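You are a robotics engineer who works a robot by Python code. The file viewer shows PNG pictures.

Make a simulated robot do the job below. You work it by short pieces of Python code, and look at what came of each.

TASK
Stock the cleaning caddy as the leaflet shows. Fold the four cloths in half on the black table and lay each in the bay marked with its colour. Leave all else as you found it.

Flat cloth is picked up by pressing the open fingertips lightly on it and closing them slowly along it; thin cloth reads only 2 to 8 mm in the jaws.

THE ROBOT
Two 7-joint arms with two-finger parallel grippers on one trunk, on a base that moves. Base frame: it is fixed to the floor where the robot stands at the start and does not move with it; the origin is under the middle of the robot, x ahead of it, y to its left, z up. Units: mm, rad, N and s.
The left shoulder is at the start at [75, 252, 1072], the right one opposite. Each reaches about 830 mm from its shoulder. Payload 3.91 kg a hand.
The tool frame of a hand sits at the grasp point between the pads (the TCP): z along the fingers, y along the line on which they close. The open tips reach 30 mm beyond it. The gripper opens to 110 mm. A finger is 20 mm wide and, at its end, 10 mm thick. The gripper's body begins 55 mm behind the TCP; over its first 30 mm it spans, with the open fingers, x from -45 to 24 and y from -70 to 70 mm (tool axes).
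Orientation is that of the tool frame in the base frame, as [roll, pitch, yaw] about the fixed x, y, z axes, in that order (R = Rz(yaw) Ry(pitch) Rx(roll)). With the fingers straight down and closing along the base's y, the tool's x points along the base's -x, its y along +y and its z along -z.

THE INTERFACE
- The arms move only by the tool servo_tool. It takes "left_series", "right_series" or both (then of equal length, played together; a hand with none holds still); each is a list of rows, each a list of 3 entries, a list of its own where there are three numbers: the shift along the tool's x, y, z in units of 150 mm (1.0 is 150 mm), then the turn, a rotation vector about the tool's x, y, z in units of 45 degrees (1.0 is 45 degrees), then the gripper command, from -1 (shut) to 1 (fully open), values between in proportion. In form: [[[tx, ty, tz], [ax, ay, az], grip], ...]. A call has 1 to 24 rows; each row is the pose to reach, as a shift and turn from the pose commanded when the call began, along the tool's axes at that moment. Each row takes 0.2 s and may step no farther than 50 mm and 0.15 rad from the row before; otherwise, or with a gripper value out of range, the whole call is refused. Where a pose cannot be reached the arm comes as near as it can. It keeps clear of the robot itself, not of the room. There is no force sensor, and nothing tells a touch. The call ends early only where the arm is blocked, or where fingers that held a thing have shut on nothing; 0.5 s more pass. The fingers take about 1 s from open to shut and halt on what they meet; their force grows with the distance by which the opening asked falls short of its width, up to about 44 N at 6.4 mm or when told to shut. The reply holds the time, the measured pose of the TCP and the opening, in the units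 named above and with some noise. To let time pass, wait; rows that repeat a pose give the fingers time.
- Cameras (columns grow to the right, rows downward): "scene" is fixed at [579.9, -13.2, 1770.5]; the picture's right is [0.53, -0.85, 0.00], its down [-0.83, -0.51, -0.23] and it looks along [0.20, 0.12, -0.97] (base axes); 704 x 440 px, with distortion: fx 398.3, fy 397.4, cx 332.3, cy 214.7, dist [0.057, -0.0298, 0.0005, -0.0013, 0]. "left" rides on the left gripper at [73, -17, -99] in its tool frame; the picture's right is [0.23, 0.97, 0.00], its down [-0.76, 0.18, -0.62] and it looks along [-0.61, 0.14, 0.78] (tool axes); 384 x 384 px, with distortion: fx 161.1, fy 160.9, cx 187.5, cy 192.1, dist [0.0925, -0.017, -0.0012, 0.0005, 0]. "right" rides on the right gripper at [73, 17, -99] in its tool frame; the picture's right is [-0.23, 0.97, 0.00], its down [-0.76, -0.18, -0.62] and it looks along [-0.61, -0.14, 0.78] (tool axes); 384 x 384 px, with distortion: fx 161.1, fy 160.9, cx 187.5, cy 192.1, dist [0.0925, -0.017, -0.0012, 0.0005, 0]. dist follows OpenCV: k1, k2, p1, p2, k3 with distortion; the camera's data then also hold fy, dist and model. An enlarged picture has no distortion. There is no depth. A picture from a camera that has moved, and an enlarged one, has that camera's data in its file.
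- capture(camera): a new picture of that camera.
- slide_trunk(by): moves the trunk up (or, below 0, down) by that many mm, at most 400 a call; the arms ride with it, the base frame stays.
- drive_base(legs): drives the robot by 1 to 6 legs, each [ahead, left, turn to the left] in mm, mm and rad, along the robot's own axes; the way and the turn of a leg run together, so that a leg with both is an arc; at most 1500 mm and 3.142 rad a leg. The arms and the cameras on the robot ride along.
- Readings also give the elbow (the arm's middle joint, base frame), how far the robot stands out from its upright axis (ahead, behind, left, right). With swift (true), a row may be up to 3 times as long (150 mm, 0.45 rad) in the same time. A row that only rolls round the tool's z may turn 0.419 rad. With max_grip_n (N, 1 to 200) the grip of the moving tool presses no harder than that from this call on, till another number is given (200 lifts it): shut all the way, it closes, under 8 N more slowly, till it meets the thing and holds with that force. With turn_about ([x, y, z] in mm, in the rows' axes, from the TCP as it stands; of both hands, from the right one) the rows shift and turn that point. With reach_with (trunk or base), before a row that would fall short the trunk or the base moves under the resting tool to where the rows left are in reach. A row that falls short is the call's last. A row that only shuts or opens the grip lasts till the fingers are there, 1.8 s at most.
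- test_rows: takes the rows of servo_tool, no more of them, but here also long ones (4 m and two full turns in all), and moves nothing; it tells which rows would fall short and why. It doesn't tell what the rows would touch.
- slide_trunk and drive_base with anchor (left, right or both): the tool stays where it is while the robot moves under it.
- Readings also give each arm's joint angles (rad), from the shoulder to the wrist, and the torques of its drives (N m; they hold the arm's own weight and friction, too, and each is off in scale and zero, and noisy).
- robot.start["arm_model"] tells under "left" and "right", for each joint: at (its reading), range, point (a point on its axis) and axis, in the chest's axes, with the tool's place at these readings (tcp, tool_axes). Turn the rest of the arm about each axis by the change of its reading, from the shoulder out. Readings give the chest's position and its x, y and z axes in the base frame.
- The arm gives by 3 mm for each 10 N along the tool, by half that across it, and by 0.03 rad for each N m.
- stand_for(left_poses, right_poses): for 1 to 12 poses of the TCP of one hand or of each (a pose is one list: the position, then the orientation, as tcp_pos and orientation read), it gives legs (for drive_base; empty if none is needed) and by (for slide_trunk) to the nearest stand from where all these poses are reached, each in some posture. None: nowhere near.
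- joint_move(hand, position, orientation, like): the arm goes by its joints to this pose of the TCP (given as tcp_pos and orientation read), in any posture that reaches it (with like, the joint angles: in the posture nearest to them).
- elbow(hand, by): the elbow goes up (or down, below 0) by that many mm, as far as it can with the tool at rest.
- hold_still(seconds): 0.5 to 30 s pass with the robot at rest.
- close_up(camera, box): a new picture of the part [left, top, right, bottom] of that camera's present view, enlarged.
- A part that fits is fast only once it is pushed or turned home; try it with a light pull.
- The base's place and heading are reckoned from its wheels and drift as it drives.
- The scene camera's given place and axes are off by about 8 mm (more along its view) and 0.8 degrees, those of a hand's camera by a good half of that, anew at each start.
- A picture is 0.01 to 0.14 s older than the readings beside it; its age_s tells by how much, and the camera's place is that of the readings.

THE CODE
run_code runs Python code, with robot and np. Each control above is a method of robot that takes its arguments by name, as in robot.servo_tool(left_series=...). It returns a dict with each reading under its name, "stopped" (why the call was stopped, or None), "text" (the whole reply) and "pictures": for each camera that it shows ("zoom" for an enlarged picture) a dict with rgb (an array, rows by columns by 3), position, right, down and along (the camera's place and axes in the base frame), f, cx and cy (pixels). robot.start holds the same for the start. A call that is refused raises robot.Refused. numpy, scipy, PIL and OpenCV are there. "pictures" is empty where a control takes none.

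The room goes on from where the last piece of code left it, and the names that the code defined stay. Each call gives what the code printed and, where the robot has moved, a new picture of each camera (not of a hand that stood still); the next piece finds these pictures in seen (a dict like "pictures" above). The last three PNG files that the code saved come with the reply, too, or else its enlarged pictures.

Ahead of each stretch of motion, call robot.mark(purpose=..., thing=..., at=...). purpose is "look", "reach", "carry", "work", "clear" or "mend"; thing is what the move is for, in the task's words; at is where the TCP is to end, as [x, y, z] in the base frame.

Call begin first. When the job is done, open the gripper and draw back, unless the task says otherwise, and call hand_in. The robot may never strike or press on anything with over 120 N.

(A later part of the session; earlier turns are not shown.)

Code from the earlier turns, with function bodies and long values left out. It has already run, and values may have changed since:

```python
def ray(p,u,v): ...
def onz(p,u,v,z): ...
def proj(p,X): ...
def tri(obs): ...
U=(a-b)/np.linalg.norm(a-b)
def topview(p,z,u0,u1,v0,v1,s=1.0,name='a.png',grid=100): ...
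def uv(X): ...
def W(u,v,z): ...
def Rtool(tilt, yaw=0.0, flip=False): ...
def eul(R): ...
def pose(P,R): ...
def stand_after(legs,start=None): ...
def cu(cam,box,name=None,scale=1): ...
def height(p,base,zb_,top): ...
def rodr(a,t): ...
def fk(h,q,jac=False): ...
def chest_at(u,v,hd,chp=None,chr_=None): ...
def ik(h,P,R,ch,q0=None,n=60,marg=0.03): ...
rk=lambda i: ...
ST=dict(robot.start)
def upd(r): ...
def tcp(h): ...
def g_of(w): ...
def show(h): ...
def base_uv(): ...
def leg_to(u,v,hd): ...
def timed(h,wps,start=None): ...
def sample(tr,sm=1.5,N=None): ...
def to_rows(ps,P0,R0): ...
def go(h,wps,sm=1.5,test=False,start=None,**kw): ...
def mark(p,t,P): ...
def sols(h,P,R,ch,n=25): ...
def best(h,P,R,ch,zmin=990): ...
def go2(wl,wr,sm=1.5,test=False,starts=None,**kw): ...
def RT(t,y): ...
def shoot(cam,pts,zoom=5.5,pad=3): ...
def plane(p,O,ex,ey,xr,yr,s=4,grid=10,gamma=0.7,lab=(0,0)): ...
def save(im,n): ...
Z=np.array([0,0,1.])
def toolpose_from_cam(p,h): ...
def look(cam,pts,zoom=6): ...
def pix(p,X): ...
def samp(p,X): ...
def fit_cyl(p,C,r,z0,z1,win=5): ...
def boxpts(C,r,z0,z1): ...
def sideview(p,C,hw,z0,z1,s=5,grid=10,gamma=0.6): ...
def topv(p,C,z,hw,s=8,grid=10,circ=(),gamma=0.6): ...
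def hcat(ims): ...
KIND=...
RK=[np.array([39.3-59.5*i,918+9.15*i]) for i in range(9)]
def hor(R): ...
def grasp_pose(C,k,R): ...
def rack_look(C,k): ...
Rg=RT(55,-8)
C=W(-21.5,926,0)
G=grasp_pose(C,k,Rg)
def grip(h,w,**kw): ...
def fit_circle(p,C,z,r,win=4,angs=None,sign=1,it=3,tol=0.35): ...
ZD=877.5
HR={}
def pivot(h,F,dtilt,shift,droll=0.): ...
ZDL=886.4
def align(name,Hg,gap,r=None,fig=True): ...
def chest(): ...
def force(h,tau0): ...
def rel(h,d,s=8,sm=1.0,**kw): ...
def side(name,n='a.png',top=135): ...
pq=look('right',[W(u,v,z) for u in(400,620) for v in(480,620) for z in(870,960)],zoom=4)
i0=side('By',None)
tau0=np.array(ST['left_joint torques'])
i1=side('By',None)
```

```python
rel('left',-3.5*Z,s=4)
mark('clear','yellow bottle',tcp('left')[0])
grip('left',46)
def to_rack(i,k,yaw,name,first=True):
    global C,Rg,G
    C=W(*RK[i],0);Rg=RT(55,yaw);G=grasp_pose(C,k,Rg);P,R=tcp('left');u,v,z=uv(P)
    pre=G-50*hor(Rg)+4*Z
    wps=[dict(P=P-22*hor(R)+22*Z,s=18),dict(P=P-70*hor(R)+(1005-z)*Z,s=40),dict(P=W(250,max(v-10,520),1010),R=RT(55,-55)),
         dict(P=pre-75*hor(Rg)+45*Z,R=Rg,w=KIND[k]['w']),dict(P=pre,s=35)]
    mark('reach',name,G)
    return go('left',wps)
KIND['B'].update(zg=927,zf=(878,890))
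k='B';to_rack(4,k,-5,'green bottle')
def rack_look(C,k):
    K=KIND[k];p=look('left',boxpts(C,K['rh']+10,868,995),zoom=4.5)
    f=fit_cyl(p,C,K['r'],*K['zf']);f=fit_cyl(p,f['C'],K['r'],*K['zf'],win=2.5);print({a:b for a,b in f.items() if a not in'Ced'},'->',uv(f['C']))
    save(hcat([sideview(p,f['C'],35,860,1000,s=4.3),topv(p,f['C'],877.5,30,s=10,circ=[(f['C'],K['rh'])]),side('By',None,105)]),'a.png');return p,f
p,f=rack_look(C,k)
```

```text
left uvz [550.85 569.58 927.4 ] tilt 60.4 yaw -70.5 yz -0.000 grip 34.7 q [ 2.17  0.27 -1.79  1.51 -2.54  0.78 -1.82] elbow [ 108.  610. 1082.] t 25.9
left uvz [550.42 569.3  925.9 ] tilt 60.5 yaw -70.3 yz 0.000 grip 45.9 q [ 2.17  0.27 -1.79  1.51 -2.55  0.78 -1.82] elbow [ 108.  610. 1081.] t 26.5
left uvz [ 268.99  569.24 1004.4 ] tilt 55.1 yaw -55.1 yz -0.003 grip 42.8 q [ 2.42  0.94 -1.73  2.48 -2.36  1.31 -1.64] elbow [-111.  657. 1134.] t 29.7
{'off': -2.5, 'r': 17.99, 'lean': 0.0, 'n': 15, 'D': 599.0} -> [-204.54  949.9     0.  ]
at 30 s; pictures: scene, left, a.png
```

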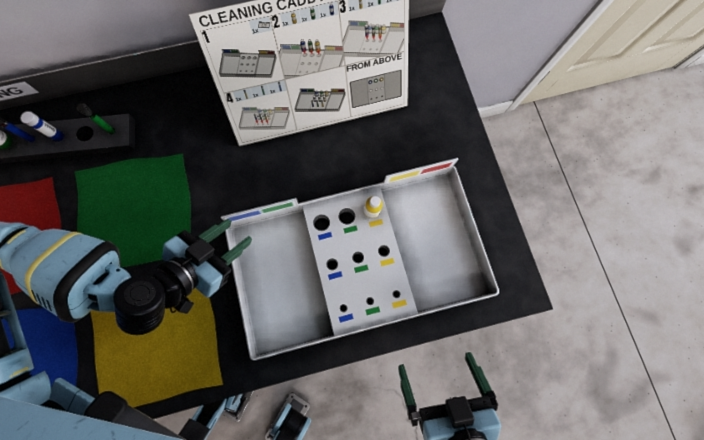

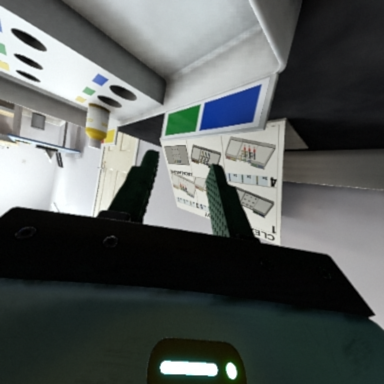

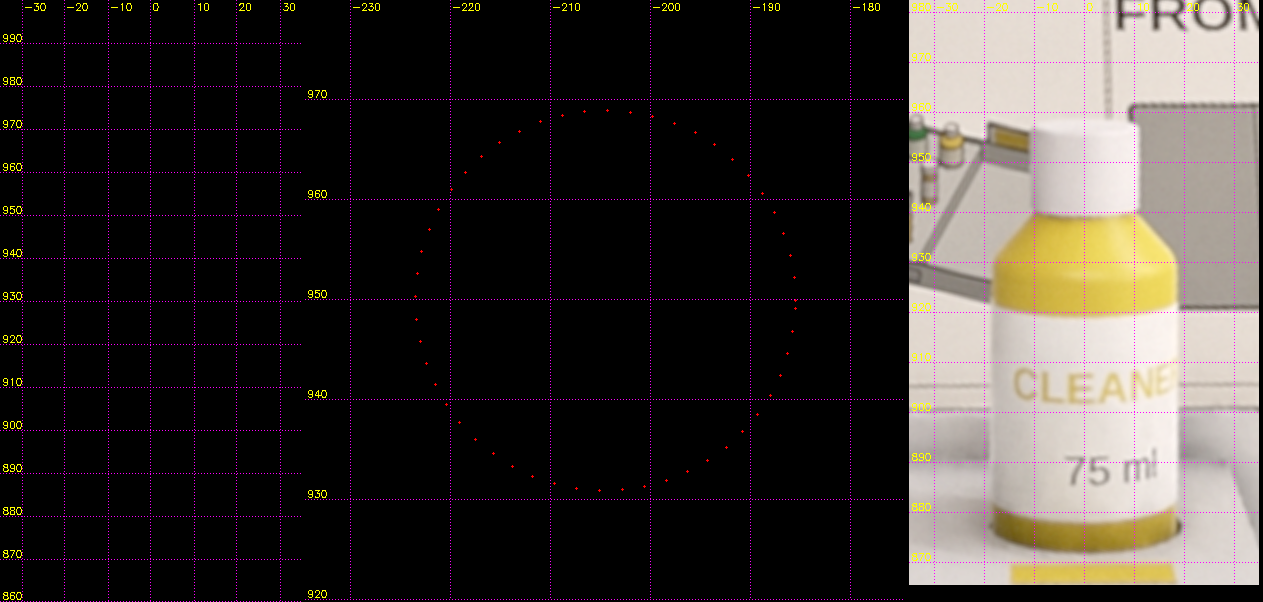

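```python
_go=go
def go(h,wps,sm=1.5,check=True,**kw):
    if kw.get('test'): return _go(h,wps,sm=sm,**kw)
    st=tcp(h);ps=sample(timed(h,wps,st),sm)
    if check and len(ps)>5:
        rows=to_rows(ps,*st)
        if len(rows)>24: rows=[rows[i] for i in np.linspace(0,len(rows)-1,24).round().astype(int)]
        t=robot.test_rows(**{h+'_series':rows})['text']
        if 'every row is in reach' not in t: raise RuntimeError('%d rows: '%len(ps)+t[:500])
    r=_go(h,wps,sm=sm,**kw)
    err=np.linalg.norm(tcp(h)[0]-ps[-1][0])
    if r['stopped'] or (err>6 and check): raise RuntimeError('off by %.1f: '%err+r['text'][:400])
    return r
pre=G-50*hor(Rg)+4*Z
go('left',[dict(P=W(130,740,1015),R=RT(55,-32)),dict(P=pre-55*hor(Rg)+40*Z,R=Rg,w=44),dict(P=pre,s=35)])
p,f=rack_look(C,k)
```

```text
left uvz [-203.46  896.8   937.2 ] tilt 54.8 yaw -5.2 yz 0.006 grip 42.8 q [ 2.48  1.99 -1.85  1.84 -2.29  0.86 -2.4 ] elbow [-373.  476. 1026.] t 33.5
{'off': -0.02, 'r': 17.81, 'lean': -0.51, 'n': 11, 'D': 181.7} -> [-199.07  954.61    0.  ]
at 33 s; pictures: scene, left, a.png
```

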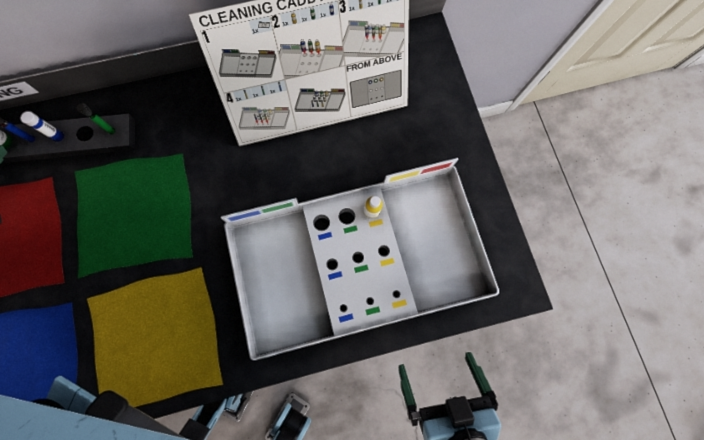

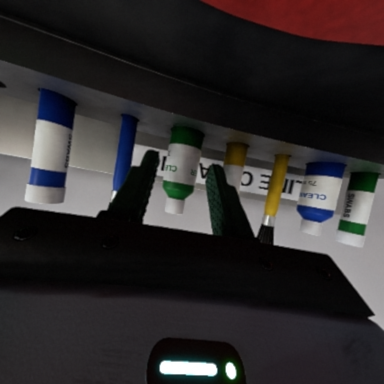

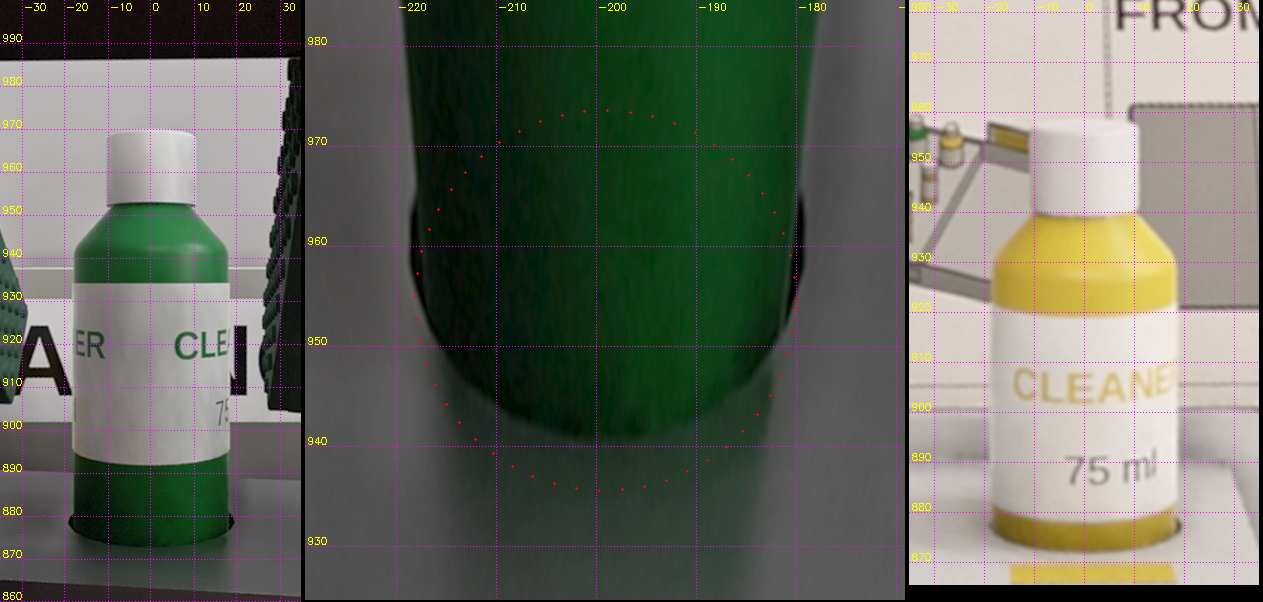

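```python
FOOT=852.
def pick(C_,k,Rg,name,gn=40):
    G=grasp_pose(C_,k,Rg);mark('reach',name,G)
    go('left',[dict(P=G,R=Rg,s=25)],sm=1.2)
    grip('left',0,max_grip_n=gn)
def carry(hn,Hl,yaw,name,gap=20,short=2):
    k=hn[0];Rp=RT(55,yaw);P,R=tcp('left');Gp=grasp_pose(Hl,k,Rp)
    hov=Gp+(ZDL+gap-FOOT)*Z-short*hor(Rp)
    zt=Gp[2]+125
    hv=uv(hov)
    wps=[dict(P=P+32*Z,s=11),dict(P=P+62*Z,s=22),dict(P=P-60*hor(R)+95*Z,s=40),dict(P=W(120,760,zt),R=RT(55,-33)),
         dict(P=hov-90*hor(Rp)+(zt-hov[2])*Z*(1 if k=='B' else 0.8),R=Rp),dict(P=hov+20*Z-12*hor(Rp),s=40),dict(P=hov,s=20)]
    mark('carry',name,Gp)
    go('left',wps)
HL={'By':W(560,572,0),'Bg':W(500,573,0),'Bb':W(440,574,0)}
pick(W(-199,956,0),k,Rg,'green bottle')
carry('Bg',HL['Bg'],-66,'green bottle')
def align(name,Hg,gap,fig=True):
    K=KIND[name[0]];r=K['r'];P,R=tcp('left');A=P+10*R[:,2];zb=ZDL+gap
    pl=look('left',boxpts(Hg,K['rh']+9,ZDL,ZDL)+boxpts(A,r+8,zb-5,zb+60),zoom=4)
    o=pl['position'];v=uv(Hg-o);a0=np.degrees(np.arctan2(v[1],v[0]))
    an=a0+np.arange(60,301,3.)
    h,rh,q=fit_circle(pl,Hg,ZDL,K['rh'],win=6,angs=an);h,rh,q=fit_circle(pl,h,ZDL,rh,win=2,angs=an)
    f=fit_cyl(pl,A,r,zb+4,zb+20);f=fit_cyl(pl,f['C'],r,zb+4,zb+20,win=2)
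    print('L hole',uv(h),'r %.2f q %.2f'%(rh,q),'| item',uv(f['C'])[:2],'r',f['r'],'lean',f['lean'],f['n'])
    hr=HR[name];zr=ZD+gap;pr_=look('right',boxpts(hr,K['rh']+18,ZD-8,zr+150),zoom=6)
    Ar=hr+(f['C']-h)*[1,1,0]
    fr=fit_cyl(pr_,Ar,r,zr+5,zr+17,win=7);fr=fit_cyl(pr_,fr['C'],r,zr+5,zr+17,win=2.5)
    za,rt={'B':((100,110),10.5),'T':((108,117),13),'P':((102,110),7.3)}[name[0]]
    ft=fit_cyl(pr_,fr['C'],rt,zr+za[0],zr+za[1],win=9);ft=fit_cyl(pr_,ft['C'],rt,zr+za[0],zr+za[1],win=2.5)
    hr2=fit_circle(pr_,hr,ZD,K['rh'],win=2.5)
    lean=np.degrees(np.arctan((ft['C']-fr['C'])@fr['e']/(np.mean(za)-11)))
    print('R hole',uv(hr)[:2],uv(hr2[0])[:2],'| item',uv(fr['C'])[:2],'r',fr['r'],fr['n'],'top r',ft['r'],ft['n'],'lean %.2f'%lean)
    dl=(h-f['C'])@f['e'];dr=(hr-fr['C'])@fr['e']+11*np.tan(np.radians(lean))
    d=np.array([*np.linalg.solve([f['e'][:2],fr['e'][:2]],[dl,dr]),0])
    print('move foot',uv(d)[:2],'dl %.2f dr %.2f'%(dl,dr))
    if fig: save(hcat([topv(pl,h,ZDL,26,s=6,circ=[(h,rh)]),sideview(pl,h,28,ZDL-20,zb+85,s=5),sideview(pr_,hr,32,ZD-12,zr+145,s=4.5)]),'a.png')
    return dict(d=d,h=h,f=f,fr=fr,pl=pl,pr=pr_,lean=lean,A=A,zb=zb,dl=dl,dr=dr)
m=align('Bg',HL['Bg'],20)
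```

```text
left uvz [-199.9   948.15  933.5 ] tilt 55.2 yaw -4.6 yz -0.004 grip 42.8 q [ 2.5   1.85 -1.93  1.63 -2.24  0.77 -2.42] elbow [-351.  517. 1039.] t 34.6
left uvz [-199.75  948.28  933.5 ] tilt 55.2 yaw -4.6 yz -0.004 grip 34.7 q [ 2.5   1.85 -1.93  1.63 -2.24  0.77 -2.42] elbow [-351.  517. 1039.] t 35.4
left uvz [489.18 566.57 987.7 ] tilt 55.1 yaw -66.3 yz -0.000 grip 34.7 q [ 2.3   0.4  -1.72  1.75 -2.33  0.99 -1.88] elbow [  66.  629. 1124.] t 42.4
L hole [502.56 573.21 886.4 ] r 18.98 q 1.00 | item [497.14 569.08] r 18.27 lean -0.95 15
R hole [506.76 593.93] [506.92 593.92] | item [500.6  589.73] r 18.09 15 top r 10.75 12 lean 0.44
move foot [6.21 4.58] dl -0.93 dr 6.59
at 42 s; pictures: scene, left, a.png
```

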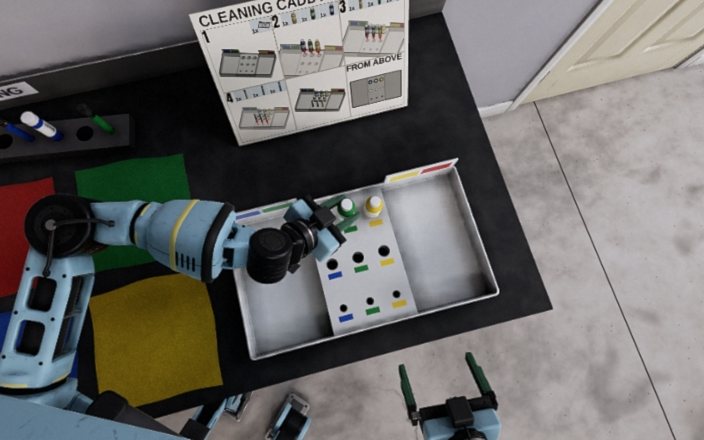

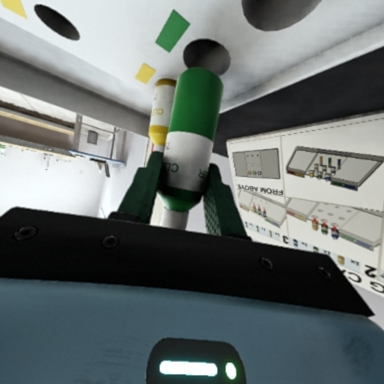

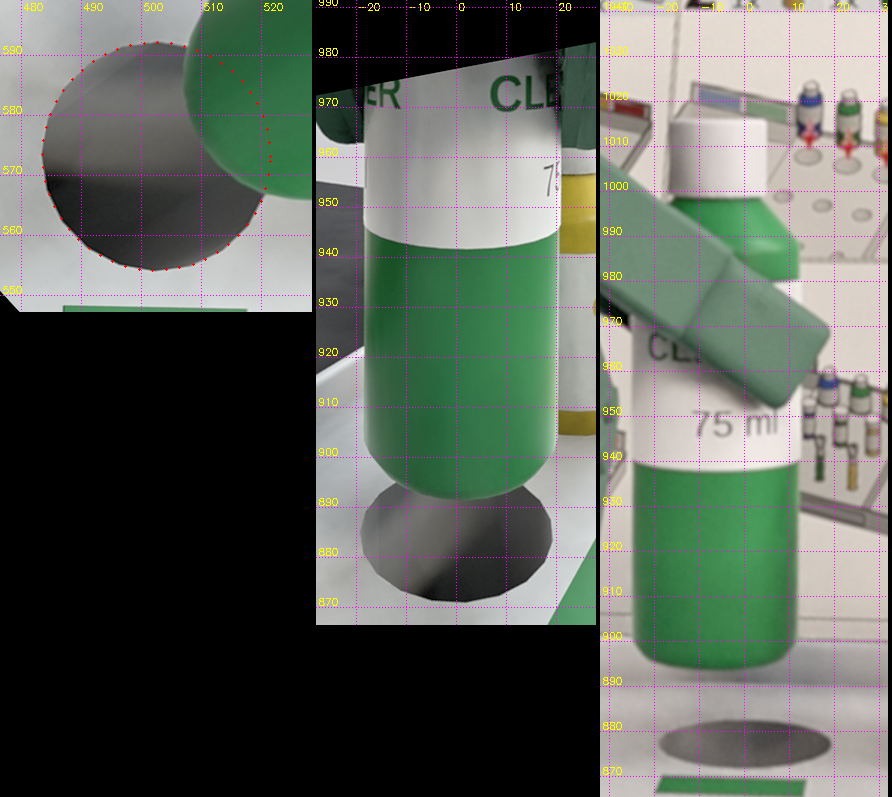

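```python
P,R=tcp('left')
go('left',[dict(P=P+m['d']-12*Z,s=14),dict(P=P+m['d']-17*Z,s=8)],sm=1.0)
m=align('Bg',m['h'],6)
```

```text
left uvz [495.43 571.31 970.6 ] tilt 55.1 yaw -66.3 yz -0.001 grip 34.7 q [ 2.27  0.39 -1.73  1.72 -2.36  0.97 -1.88] elbow [  71.  629. 1113.] t 43.3
L hole [503.18 573.63 886.4 ] r 19.17 q 0.89 | item [503.5  573.62] r 18.23 lean 0.04 11
R hole [506.76 593.93] [506.89 594.66] | item [506.98 593.91] r 17.69 15 top r 10.8 15 lean 0.42
move foot [-0.15  0.11] dl -0.17 dr -0.14
at 43 s; pictures: scene, left, a.png
```

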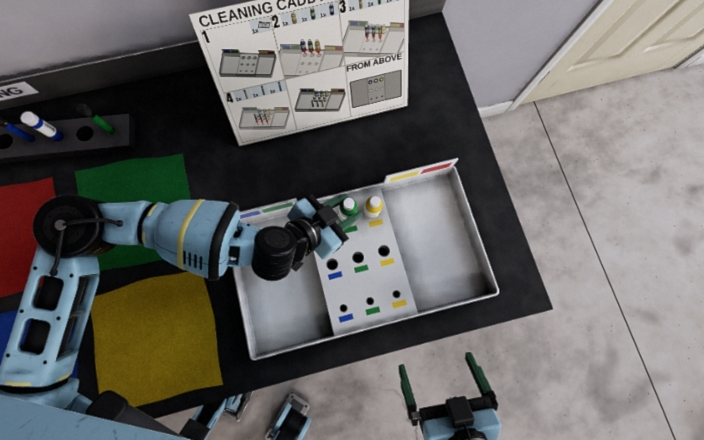

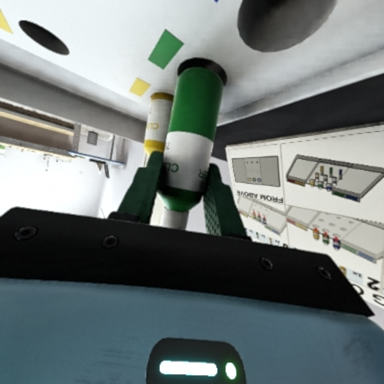

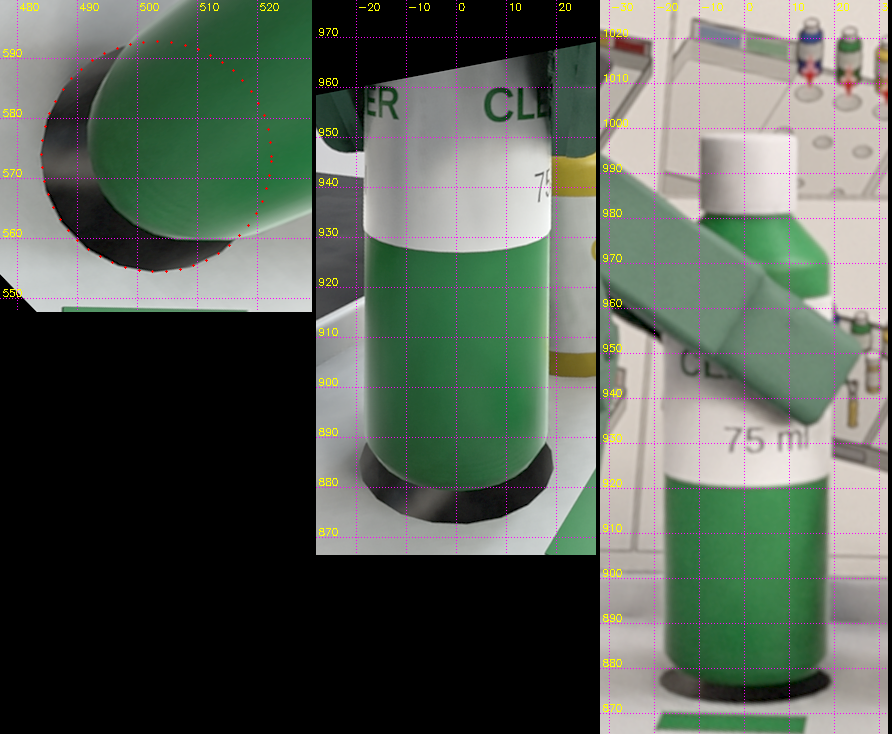

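```python
def insert(name,d,depth,press=4):
    P,R=tcp('left');tau0=np.array(ST['left_joint torques'])
    go('left',[dict(P=P+d-2*Z,s=4,T=0.7),dict(P=P+d-12*Z,s=7),dict(P=P+d-(depth-4)*Z,s=12),dict(P=P+d-(depth+press)*Z,s=5)],sm=1.0,check=False)
    dz=P[2]-tcp('left')[0][2];print('went down %.1f of %.1f'%(dz,depth),force('left',tau0),uv(tcp('left')[0]-P-d)[:2])
    return dz
def to_rack(i,k,yaw,name):
    global C,Rg,G
    C=W(*RK[i],0);Rg=RT(55,yaw);G=grasp_pose(C,k,Rg);P,R=tcp('left');u,v,z=uv(P)
    pre=G-50*hor(Rg)+4*Z
    wps=[dict(P=P-22*hor(R)+26*Z,s=18),dict(P=P-65*hor(R)+(1015-z)*Z,s=40),dict(P=W(330,max(v+20,600),1025),R=RT(55,-60)),dict(P=W(130,745,1025),R=RT(55,-32),w=KIND[k]['w']),
         dict(P=pre-55*hor(Rg)+45*Z,R=Rg),dict(P=pre,s=35)]
    mark('reach',name,G)
    return go('left',wps)
def release(name,w):
    mark('clear',name,tcp('left')[0]);grip('left',w)
dz=insert('Bg',m['d'],40.5)
save(side('Bg',None,110),'b.png')
assert dz>38.5
release('green bottle',46)
k='B';to_rack(7,k,-3,'blue bottle')
def rack_look(C,k,last):
    K=KIND[k];p=look('left',boxpts(C,K['rh']+10,868,995),zoom=4.5)
    f=fit_cyl(p,C,K['r'],*K['zf']);f=fit_cyl(p,f['C'],K['r'],*K['zf'],win=2.5);print({a:b for a,b in f.items() if a not in'Ced'},'->',uv(f['C']))
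    save(hcat([sideview(p,f['C'],35,860,1000,s=4.3),topv(p,f['C'],878.5,25,s=9,circ=[(f['C'],K['rh'])]),side(last,None,115)]),'a.png');return p,f
p,f=rack_look(C,k,'Bg')
```

```text
left uvz [494.66 571.54 931.2 ] tilt 55.4 yaw -66.3 yz -0.002 grip 34.7 q [ 2.2   0.39 -1.77  1.72 -2.47  0.94 -1.81] elbow [  73.  629. 1092.] t 45.0
went down 39.4 of 40.5 [-1.2  -1.91 -7.04] [-0.63  0.12]
left uvz [494.94 571.39 926.3 ] tilt 55.0 yaw -66.3 yz 0.003 grip 45.6 q [ 2.2   0.38 -1.78  1.71 -2.47  0.94 -1.81] elbow [  74.  629. 1090.] t 45.7
left uvz [-381.16  898.65  954.3 ] tilt 54.8 yaw -2.7 yz -0.000 grip 45.6 q [ 2.05  2.1  -1.57  1.46 -1.63  0.55 -3.01] elbow [-393.  435. 1082.] t 53.0
Traceback (most recent call last):
  File "code42", line 21, in <module>
    k='B';to_rack(7,k,-3,'blue bottle')
          ~~~~~~~^^^^^^^^^^^^^^^^^^^^^^
  File "code42", line 14, in to_rack
    return go('left',wps)
  File "code39", line 13, in go
    if r['stopped'] or (err>6 and check): raise RuntimeError('off by %.1f: '%err+r['text'][:400])
                                          ^^^^^^^^^^^^^^^^^^^^^^^^^^^^^^^^^^^^^^^^^^^^^^^^^^^^^^^
RuntimeError: off by 30.8: t: 53.0
left_tcp_pos: [346.7, 912.5, 954.3]
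left_orientation: [-3.141, 0.956, -2.381]
left_grip_width: 45.6
left_joint angles: [2.046, 2.101, -1.574, 1.457, -1.628, 0.552, -3.012]
left_joint torques: [0.03, 2.33, 6.59, -0.18, -0.14, -0.51, 0.02]
left_elbow: [17.9, 586.1, 1082.0]
left hand out of reach, approached as far as the arm can: row 3 (row 3: joint 7 at its end (1 is at the shoulder); short
at 53 s; pictures: scene, left, b.png
```

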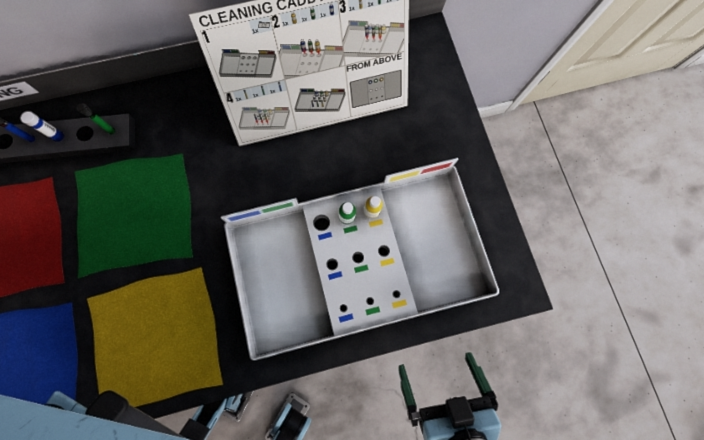

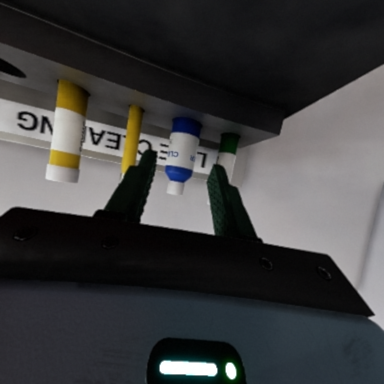

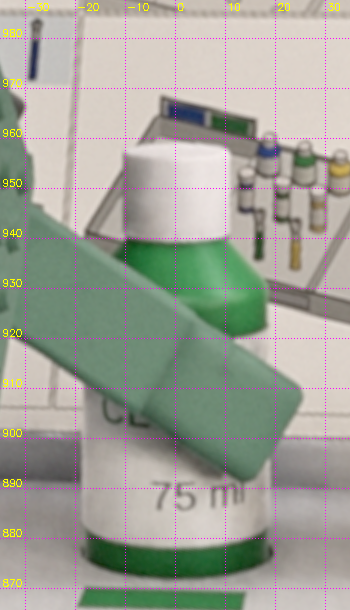

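```python
for yaw in (0,3,6,10):
    Rg=RT(55,yaw);G=grasp_pose(C,k,Rg);pre=G-50*hor(Rg)+4*Z
    _go('left',[dict(P=pre,R=Rg,s=25),dict(P=G,s=25),dict(P=G+62*Z,s=25),dict(P=G+95*Z-60*hor(Rg))],test=True)
    for P_ in (pre,G):
        q,e,el=ik('left',P_,Rg,chest(),ST['left_joint angles'],marg=-0.5);print('   ',yaw,q,el.round(0))
for i,yaw in ((8,10),(8,15),(6,0),(6,5),(5,0)):
    Rg=RT(55,yaw);G=grasp_pose(W(*RK[i],0),'T',Rg);pre=G-50*hor(Rg)+4*Z
    for P_ in (pre,G):
        q,e,el=ik('left',P_,Rg,chest(),ST['left_joint angles'],marg=-0.5);print('   i',i,yaw,q,el.round(0),round(e,1))
p,f=rack_look(C,k,'Bg')
```

```text
9 rows; left hand would fall short: row 4, 5, 6, 7 (row 4: joint 7 at its end (1 is at the shoulder); short by 4.0 mm and 0.0 rad; another posture of the arm reaches the last pose; with reach_with the robot looks for a place from which the rows are in reach)
    0 [ 2.03  2.02 -1.62  1.38 -1.71  0.5  -2.9 ] [-383.  462. 1081.]
    0 [ 2.07  1.85 -1.65  1.12 -1.56  0.51 -3.08] [-357.  512. 1072.]
9 rows; every row is in reach
    3 [ 1.99  2.01 -1.6   1.41 -1.84  0.51 -2.72] [-383.  463. 1086.]
    3 [ 2.03  1.85 -1.62  1.15 -1.68  0.5  -2.91] [-357.  512. 1076.]
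9 rows; every row is in reach
    6 [ 1.97  2.01 -1.59  1.44 -1.96  0.53 -2.55] [-382.  465. 1088.]
    6 [ 2.    1.85 -1.6   1.18 -1.8   0.51 -2.75] [-356.  512. 1078.]
10 rows; every row is in reach
    10 [ 1.96  2.   -1.58  1.47 -2.1   0.59 -2.37] [-380.  468. 1089.]
    10 [ 1.97  1.84 -1.58  1.2  -1.95  0.55 -2.56] [-355.  515. 1080.]
   i 8 10 [ 1.99  1.98 -1.57  1.25 -1.8   0.54 -2.75] [-378.  474. 1086.] 0.1
   i 8 10 [ 2.05  1.79 -1.6   0.92 -1.6   0.54 -3.01] [-345.  528. 1074.] 0.0
   i 8 15 [ 1.95  1.97 -1.55  1.29 -1.98  0.59 -2.5 ] [-376.  478. 1090.] 0.0
   i 8 15 [ 1.99  1.79 -1.57  0.97 -1.79  0.56 -2.76] [-345.  529. 1077.] 0.1
   i 6 0 [ 1.97  2.03 -1.54  1.59 -1.99  0.57 -2.54] [-384.  459. 1091.] 0.0
   i 6 0 [ 1.98  1.87 -1.54  1.36 -1.88  0.56 -2.68] [-361.  505. 1083.] 0.0
   i 6 5 [ 1.96  2.01 -1.54  1.63 -2.15  0.65 -2.33] [-382.  464. 1091.] 0.0
   i 6 5 [ 1.96  1.86 -1.53  1.39 -2.04  0.61 -2.47] [-359.  508. 1084.] 0.0
   i 5 0 [ 1.98  2.   -1.53  1.75 -2.2   0.69 -2.28] [-380.  468. 1089.] 0.0
   i 5 0 [ 1.96  1.86 -1.52  1.53 -2.12  0.64 -2.38] [-358.  509. 1084.] 0.3
Traceback (most recent call last):
  File "code43", line 11, in <module>
    p,f=rack_look(C,k,'Bg')
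        ~~~~~~~~~^^^^^^^^^^
TypeError: rack_look() takes 2 positional arguments but 3 were given
at 53 s; pictures: scene
```

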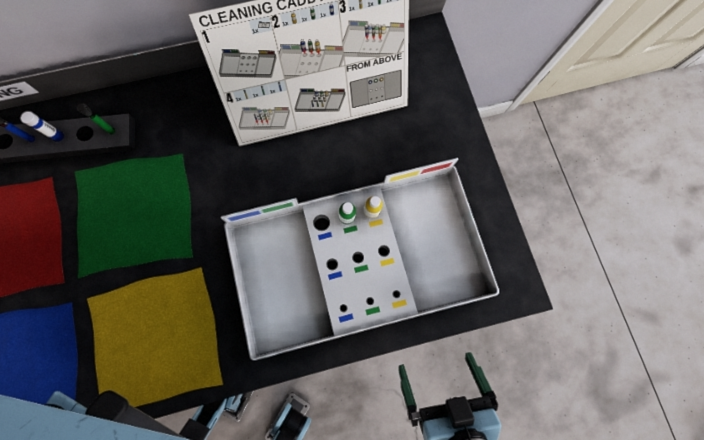

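```python
def rack_look(C,k,last):
    K=KIND[k];p=look('left',boxpts(C,K['rh']+10,868,995),zoom=4.5)
    f=fit_cyl(p,C,K['r'],*K['zf']);f=fit_cyl(p,f['C'],K['r'],*K['zf'],win=2.5);print({a:b for a,b in f.items() if a not in'Ced'},'->',uv(f['C']))
    save(hcat([sideview(p,f['C'],35,860,1000,s=4.3),topv(p,f['C'],878.5,25,s=9,circ=[(f['C'],K['rh'])]),side(last,None,115)]),'a.png');return p,f
p,f=rack_look(C,k,'Bg');C=f['C']
Rg=RT(55,5);G=grasp_pose(C,k,Rg);pre=G-45*hor(Rg)+4*Z
go('left',[dict(P=pre,R=Rg,s=20,a=0.1)],sm=1)
p,f=rack_look(C,k,'Bg')
```

```text
{'off': -0.02, 'r': 17.73, 'lean': -0.74, 'n': 12, 'D': 206.8} -> [-377.36  982.05    0.  ]
left uvz [-372.08  929.65  936.9 ] tilt 55.2 yaw 5.1 yz -0.000 grip 45.6 q [ 1.98  2.   -1.59  1.41 -1.92  0.52 -2.61] elbow [-379.  469. 1086.] t 54.1
{'off': -0.0, 'r': 17.71, 'lean': -1.27, 'n': 13, 'D': 176.3} -> [-375.97  982.28    0.  ]
at 54 s; pictures: scene, left, a.png
```

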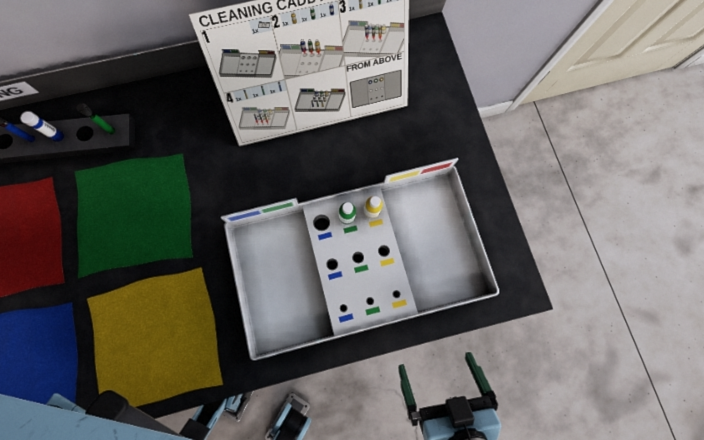

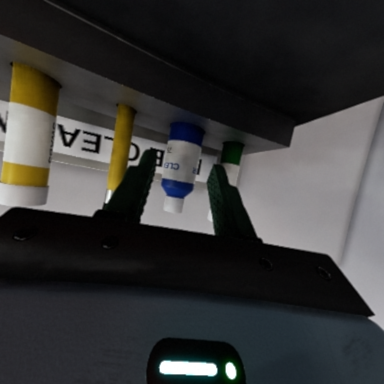

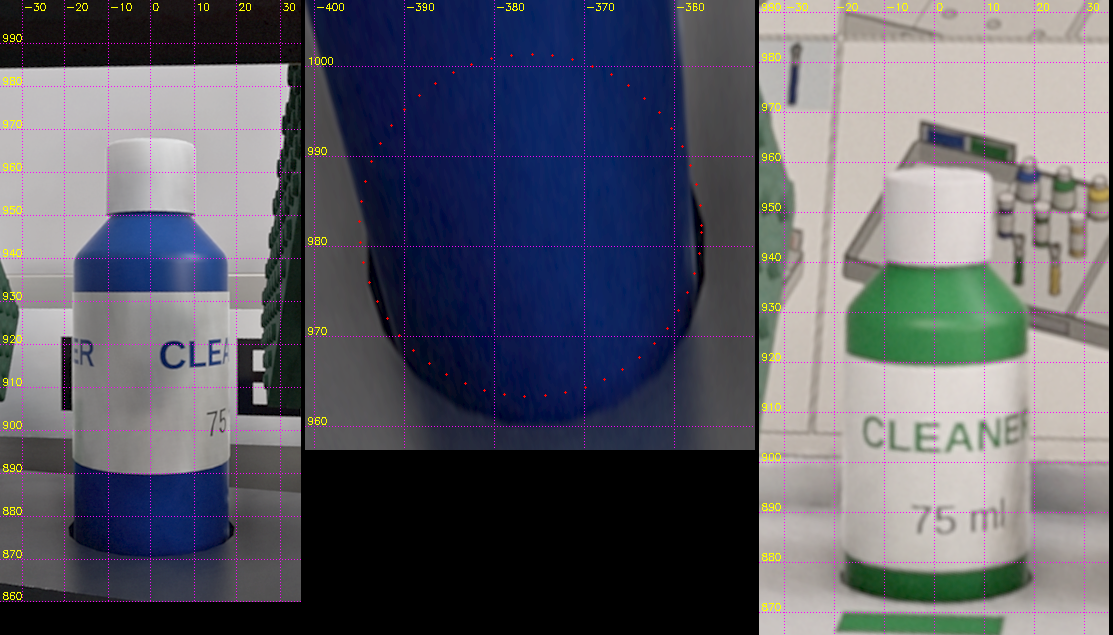

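```python
pick(f['C']+0.7*f['d'],k,Rg,'blue bottle')
HL['Bg']=W(503,573.5,0);HL['Bb']=W(445,574.5,0)
carry('Bb',HL['Bb'],-60,'blue bottle',gap=17,short=0)
m=align('Bb',HL['Bb'],17)
```

```text
left uvz [-376.02  974.36  931.5 ] tilt 55.2 yaw 5.1 yz 0.001 grip 45.6 q [ 1.97  1.85 -1.59  1.17 -1.76  0.49 -2.79] elbow [-355.  513. 1080.] t 55.1
left uvz [-375.78  975.42  931.8 ] tilt 55.2 yaw 5.1 yz 0.001 grip 34.7 q [ 1.97  1.84 -1.59  1.17 -1.76  0.49 -2.79] elbow [-356.  514. 1080.] t 55.7
left uvz [436.98 569.58 985.9 ] tilt 55.1 yaw -59.9 yz -0.005 grip 34.7 q [ 2.01  0.5  -1.37  1.95 -2.49  1.33 -1.96] elbow [  38.  644. 1043.] t 62.9
L hole [447.06 574.17 886.4 ] r 19.19 q 1.00 | item [445.21 572.13] r 17.89 lean -1.49 13
R hole [447.01 595.15] [447.32 595.15] | item [447.9  593.67] r 17.89 4 top r 10.0 6 lean 0.14
move foot [-0.62  0.29] dl -0.60 dr -0.55
at 63 s; pictures: scene, left, a.png
```

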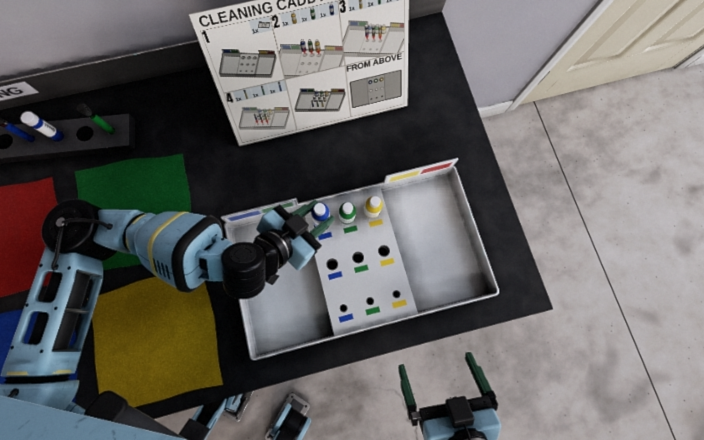

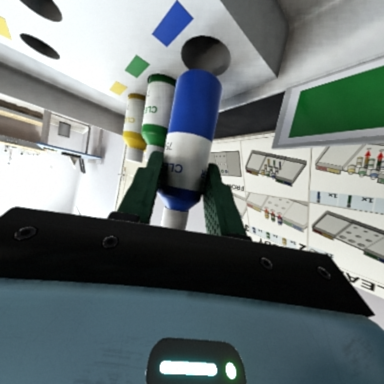

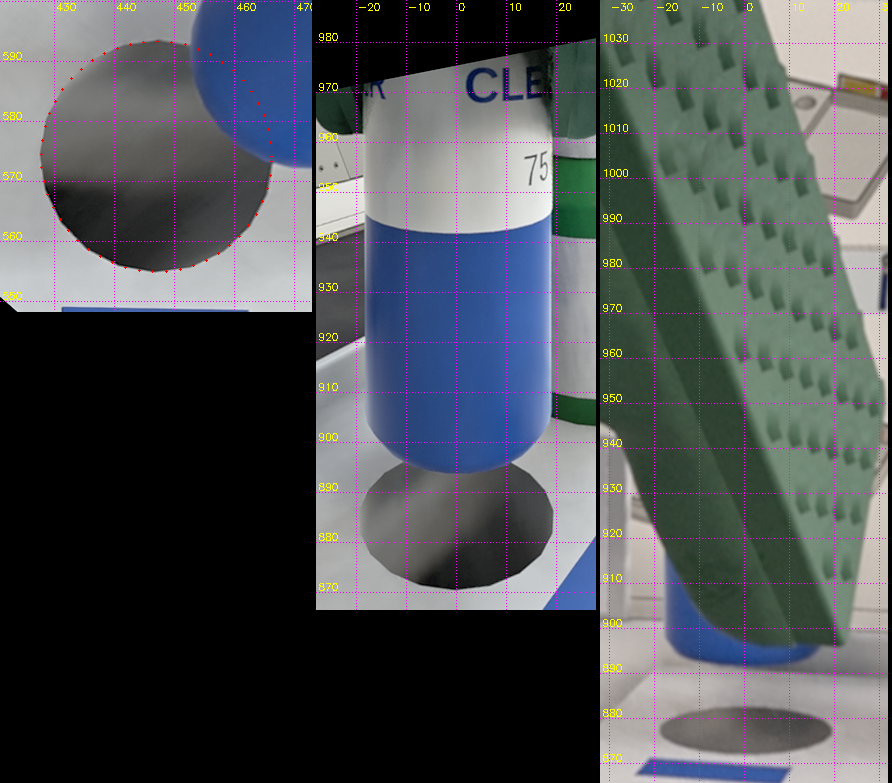

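```python
P,R=tcp('left')
e=m['f']['e']
go('left',[dict(P=P-0.6*e-14*Z,s=8)],sm=1.0)
m=align('Bb',m['h'],5)
print(fit_cyl(m['pr'],HR['Bb'],18,ZD+9,ZD+16,win=3))
zs=cu('scene',[290,180,400,250],'b.png')
```

```text
left uvz [437.77 570.2  972.6 ] tilt 55.2 yaw -60.0 yz -0.006 grip 34.7 q [ 1.98  0.5  -1.39  1.94 -2.52  1.31 -1.95] elbow [  37.  643. 1036.] t 63.7
L hole [447.33 574.37 886.4 ] r 19.30 q 0.86 | item [445.86 572.94] r 17.84 lean 0.13 11
R hole [447.01 595.15] [447.18 595.81] | item [448.51 594.32] r 17.69 11 top r 10.65 6 lean 0.04
move foot [-1.24 -0.47] dl -0.33 dr -1.30
{'C': array([735.63, 119.62,   0.  ]), 'off': 1.29, 'r': 17.69, 'lean': 0.18, 'n': 15, 'D': 486.6, 'e': array([ 0.84, -0.54,  0.  ]), 'd': array([0.54, 0.84, 0.  ])}
at 64 s; pictures: scene, left, a.png, b.png
```

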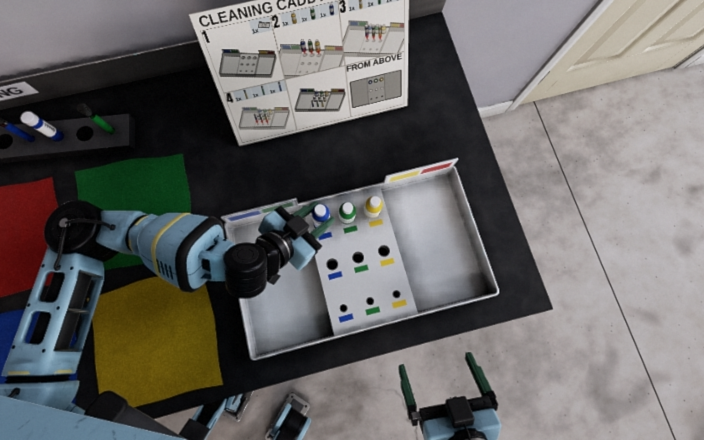

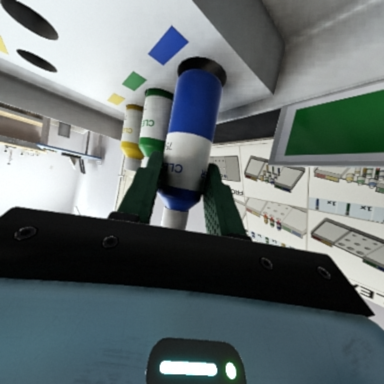

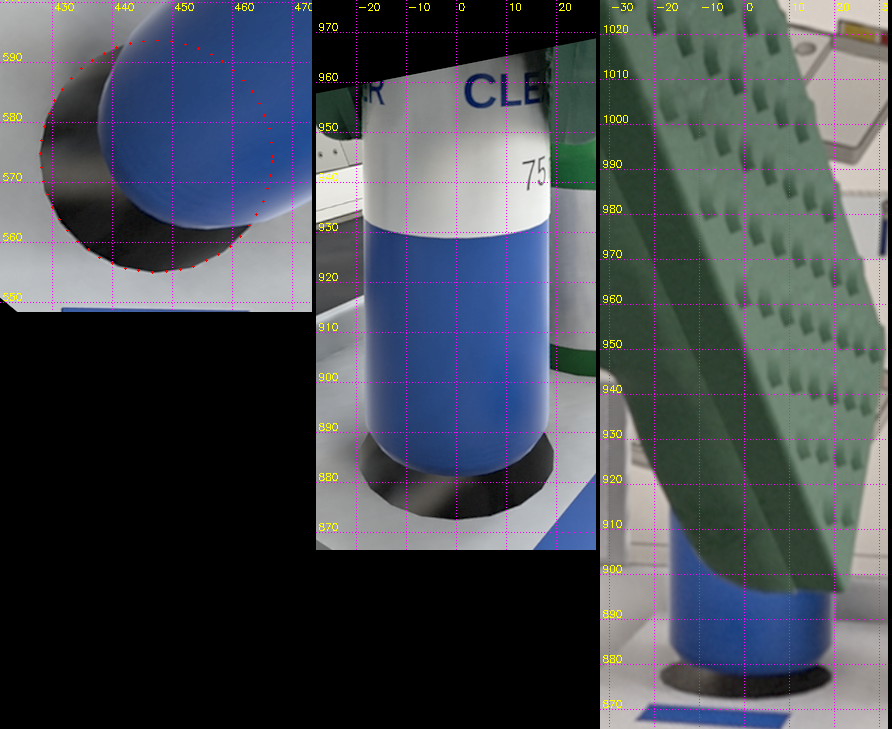

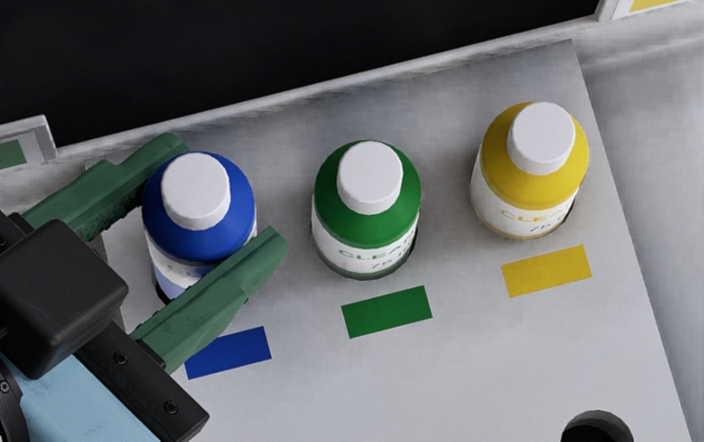

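```python
dz=insert('Bb',m['d']*0.9,41)
save(side('Bb',None,110),'b.png')
assert dz>39
release('blue bottle',46)
k='T';KIND['T'].update(zf=(880,897));to_rack(5,k,0,'yellow swab tube')
p,f=rack_look(C,k,'Bb')
```

```text
left uvz [436.05 569.39 932.1 ] tilt 55.6 yaw -60.1 yz -0.005 grip 34.7 q [ 1.91  0.51 -1.43  1.95 -2.62  1.27 -1.91] elbow [  32.  642. 1013.] t 65.3
went down 40.5 of 41.0 [-4.73 -1.1  -6.39] [-0.6  -0.39]
left uvz [436.13 569.46 927.3 ] tilt 54.9 yaw -60.0 yz -0.004 grip 45.6 q [ 1.91  0.51 -1.44  1.94 -2.62  1.27 -1.92] elbow [  32.  642. 1012.] t 66.0
left uvz [-258.65  905.82  948.6 ] tilt 55.1 yaw -0.3 yz -0.003 grip 34.7 q [ 1.95  2.   -1.53  1.75 -2.2   0.67 -2.27] elbow [-380.  469. 1093.] t 71.3
{'off': -0.01, 'r': 11.92, 'lean': 0.26, 'n': 15, 'D': 181.5} -> [-257.36  963.81    0.  ]
at 71 s; pictures: scene, left, b.png, a.png
```

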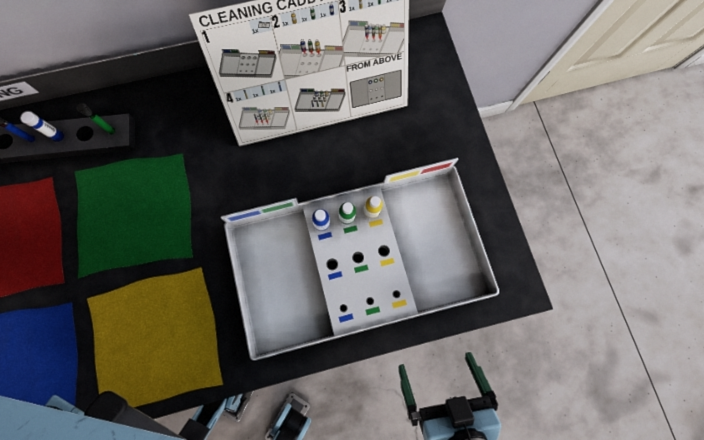

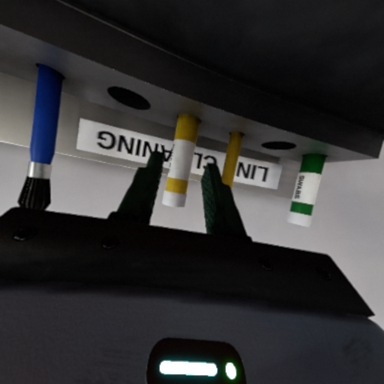

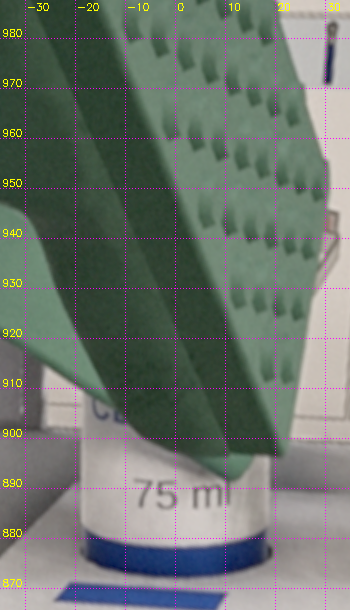

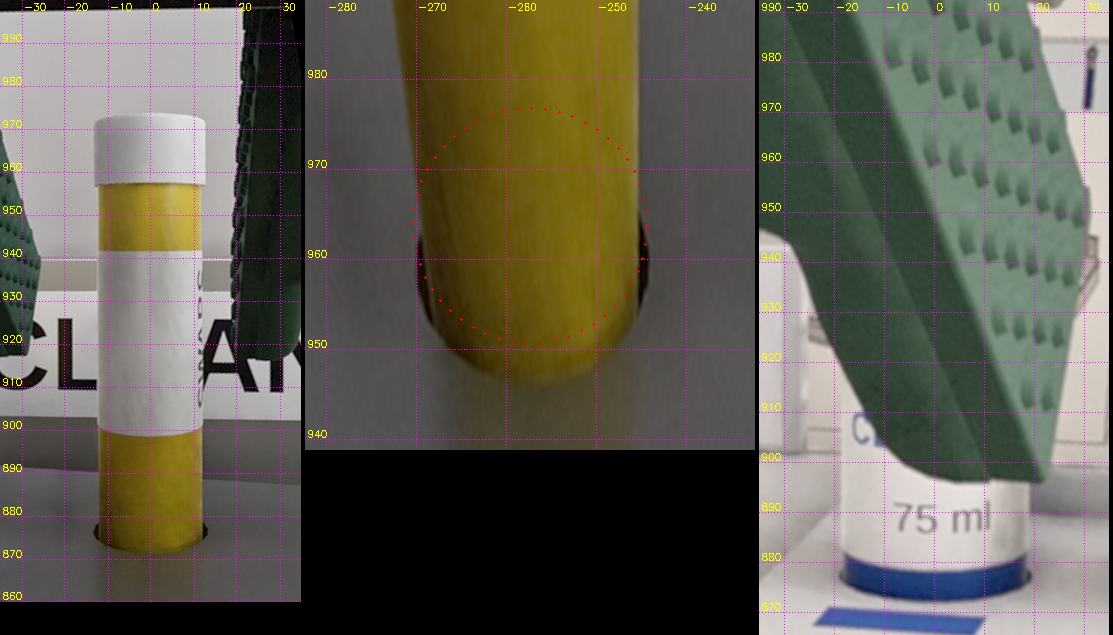

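```python
def carry(hn,Hl,yaw,name,gap=16,short=0):
    k=hn[0];Rp=RT(55,yaw);P,R=tcp('left');Gp=grasp_pose(Hl,k,Rp)
    hov=Gp+(ZDL+gap-FOOT)*Z-short*hor(Rp)
    zt=Gp[2]+128
    wps=[dict(P=P+32*Z,s=11),dict(P=P+62*Z,s=22),dict(P=P-60*hor(R)+100*Z,s=40),dict(P=W(120,750,zt),R=RT(55,-35)),
         dict(P=hov-(85+max(0,uv(hov)[0]-490))*hor(Rp)+(zt-hov[2]-8)*Z,R=Rp),dict(P=hov+20*Z-12*hor(Rp),s=40),dict(P=hov,s=20)]
    mark('carry',name,Gp)
    go('left',wps)
HL.update(Ty=W(560,476,0),Tg=W(502.5,477,0),Tb=W(445,478,0),Py=W(559,379,0),Pg=W(501.5,380,0),Pb=W(444,381,0))
pick(f['C'],k,Rg,'yellow swab tube',gn=35)
carry('Ty',HL['Ty'],-76,'yellow swab tube')
m=align('Ty',HL['Ty'],16)
```

```text
left uvz [-257.24  955.79  944.8 ] tilt 55.2 yaw 0.2 yz -0.002 grip 34.7 q [ 1.92  1.86 -1.5   1.53 -2.13  0.63 -2.35] elbow [-357.  510. 1089.] t 72.4
left uvz [-257.02  955.86  944.8 ] tilt 55.2 yaw 0.1 yz -0.002 grip 22.6 q [ 1.92  1.86 -1.5   1.53 -2.13  0.63 -2.35] elbow [-358.  510. 1089.] t 73.4
left uvz [553.04 475.96 993.8 ] tilt 54.8 yaw -75.9 yz -0.002 grip 22.6 q [ 2.04  0.15 -1.38  1.59 -2.4   1.13 -2.17] elbow [ 138.  588. 1051.] t 80.6
L hole [560.63 478.04 886.4 ] r 13.15 q 1.00 | item [561.27 477.12] r 11.8 lean 0.85 15
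R hole [565.18 496.68] [565.27 496.97] | item [568.08 495.63] r 11.64 10 top r 13.34 13 lean 0.92
move foot [-2.78  0.14] dl -1.08 dr -2.78
at 81 s; pictures: scene, left, a.png
```

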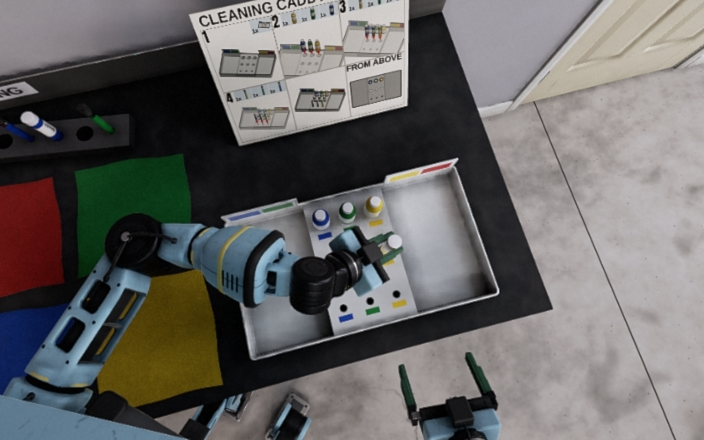

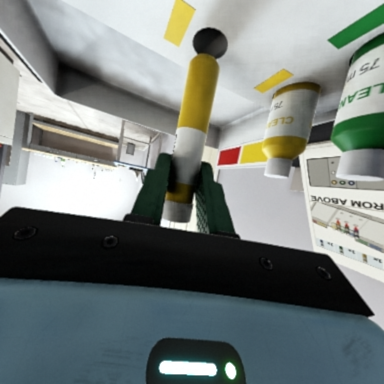

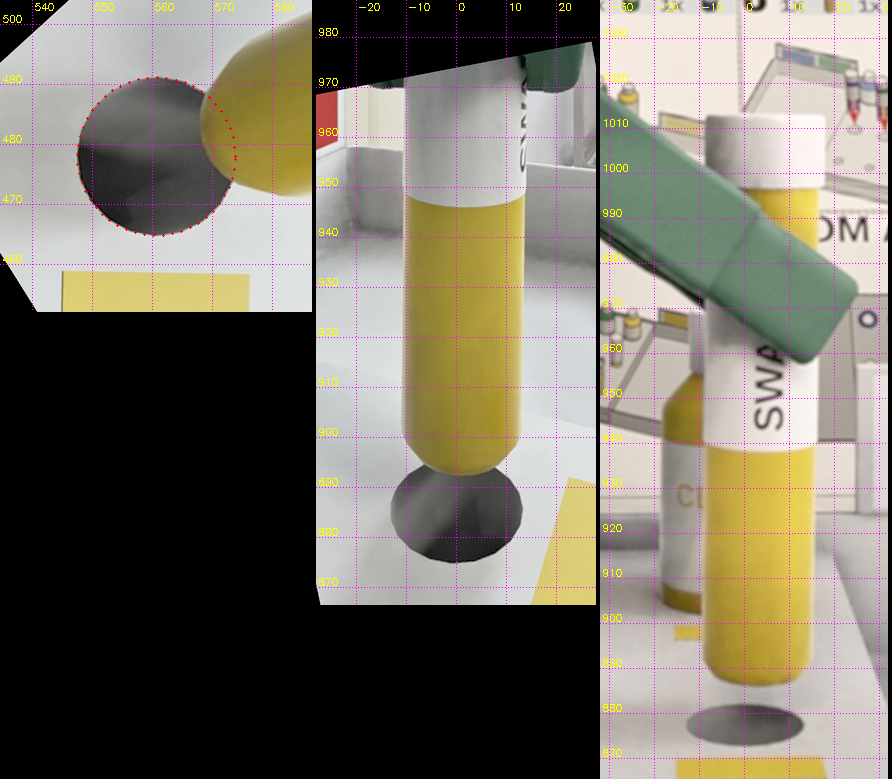

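```python
def settle(name,m,down,gap):
    P,R=tcp('left')
    go('left',[dict(P=P+m['d']-(down-3)*Z,s=10),dict(P=P+m['d']-down*Z,s=8)],sm=1.0)
    return align(name,m['h'],gap)
m=settle('Ty',m,9,4)
assert np.linalg.norm(m['d'])<1.6
dz=insert('Ty',m['d']*0.9,38.5)
save(side('Ty',None,110),'b.png')
```

```text
left uvz [550.49 476.01 984.5 ] tilt 54.9 yaw -75.9 yz -0.002 grip 22.6 q [ 2.03  0.16 -1.39  1.61 -2.42  1.13 -2.16] elbow [ 135.  589. 1045.] t 81.4
L hole [560.85 477.97 886.4 ] r 13.18 q 0.95 | item [558.69 477.29] r 11.75 lean 0.51 13
R hole [565.18 496.68] [565.25 497.85] | item [565.16 495.89] r 11.74 15 top r 13.29 12 lean 0.99
move foot [ 0.17 -0.04] dl 0.10 dr 0.17
left uvz [549.85 475.81 946.2 ] tilt 55.3 yaw -75.9 yz -0.002 grip 22.6 q [ 1.96  0.17 -1.43  1.61 -2.5   1.08 -2.13] elbow [ 131.  589. 1023.] t 83.0
went down 38.3 of 38.5 [-3.54 -1.2  -4.73] [-0.79 -0.16]
at 83 s; pictures: scene, left, a.png, b.png
```

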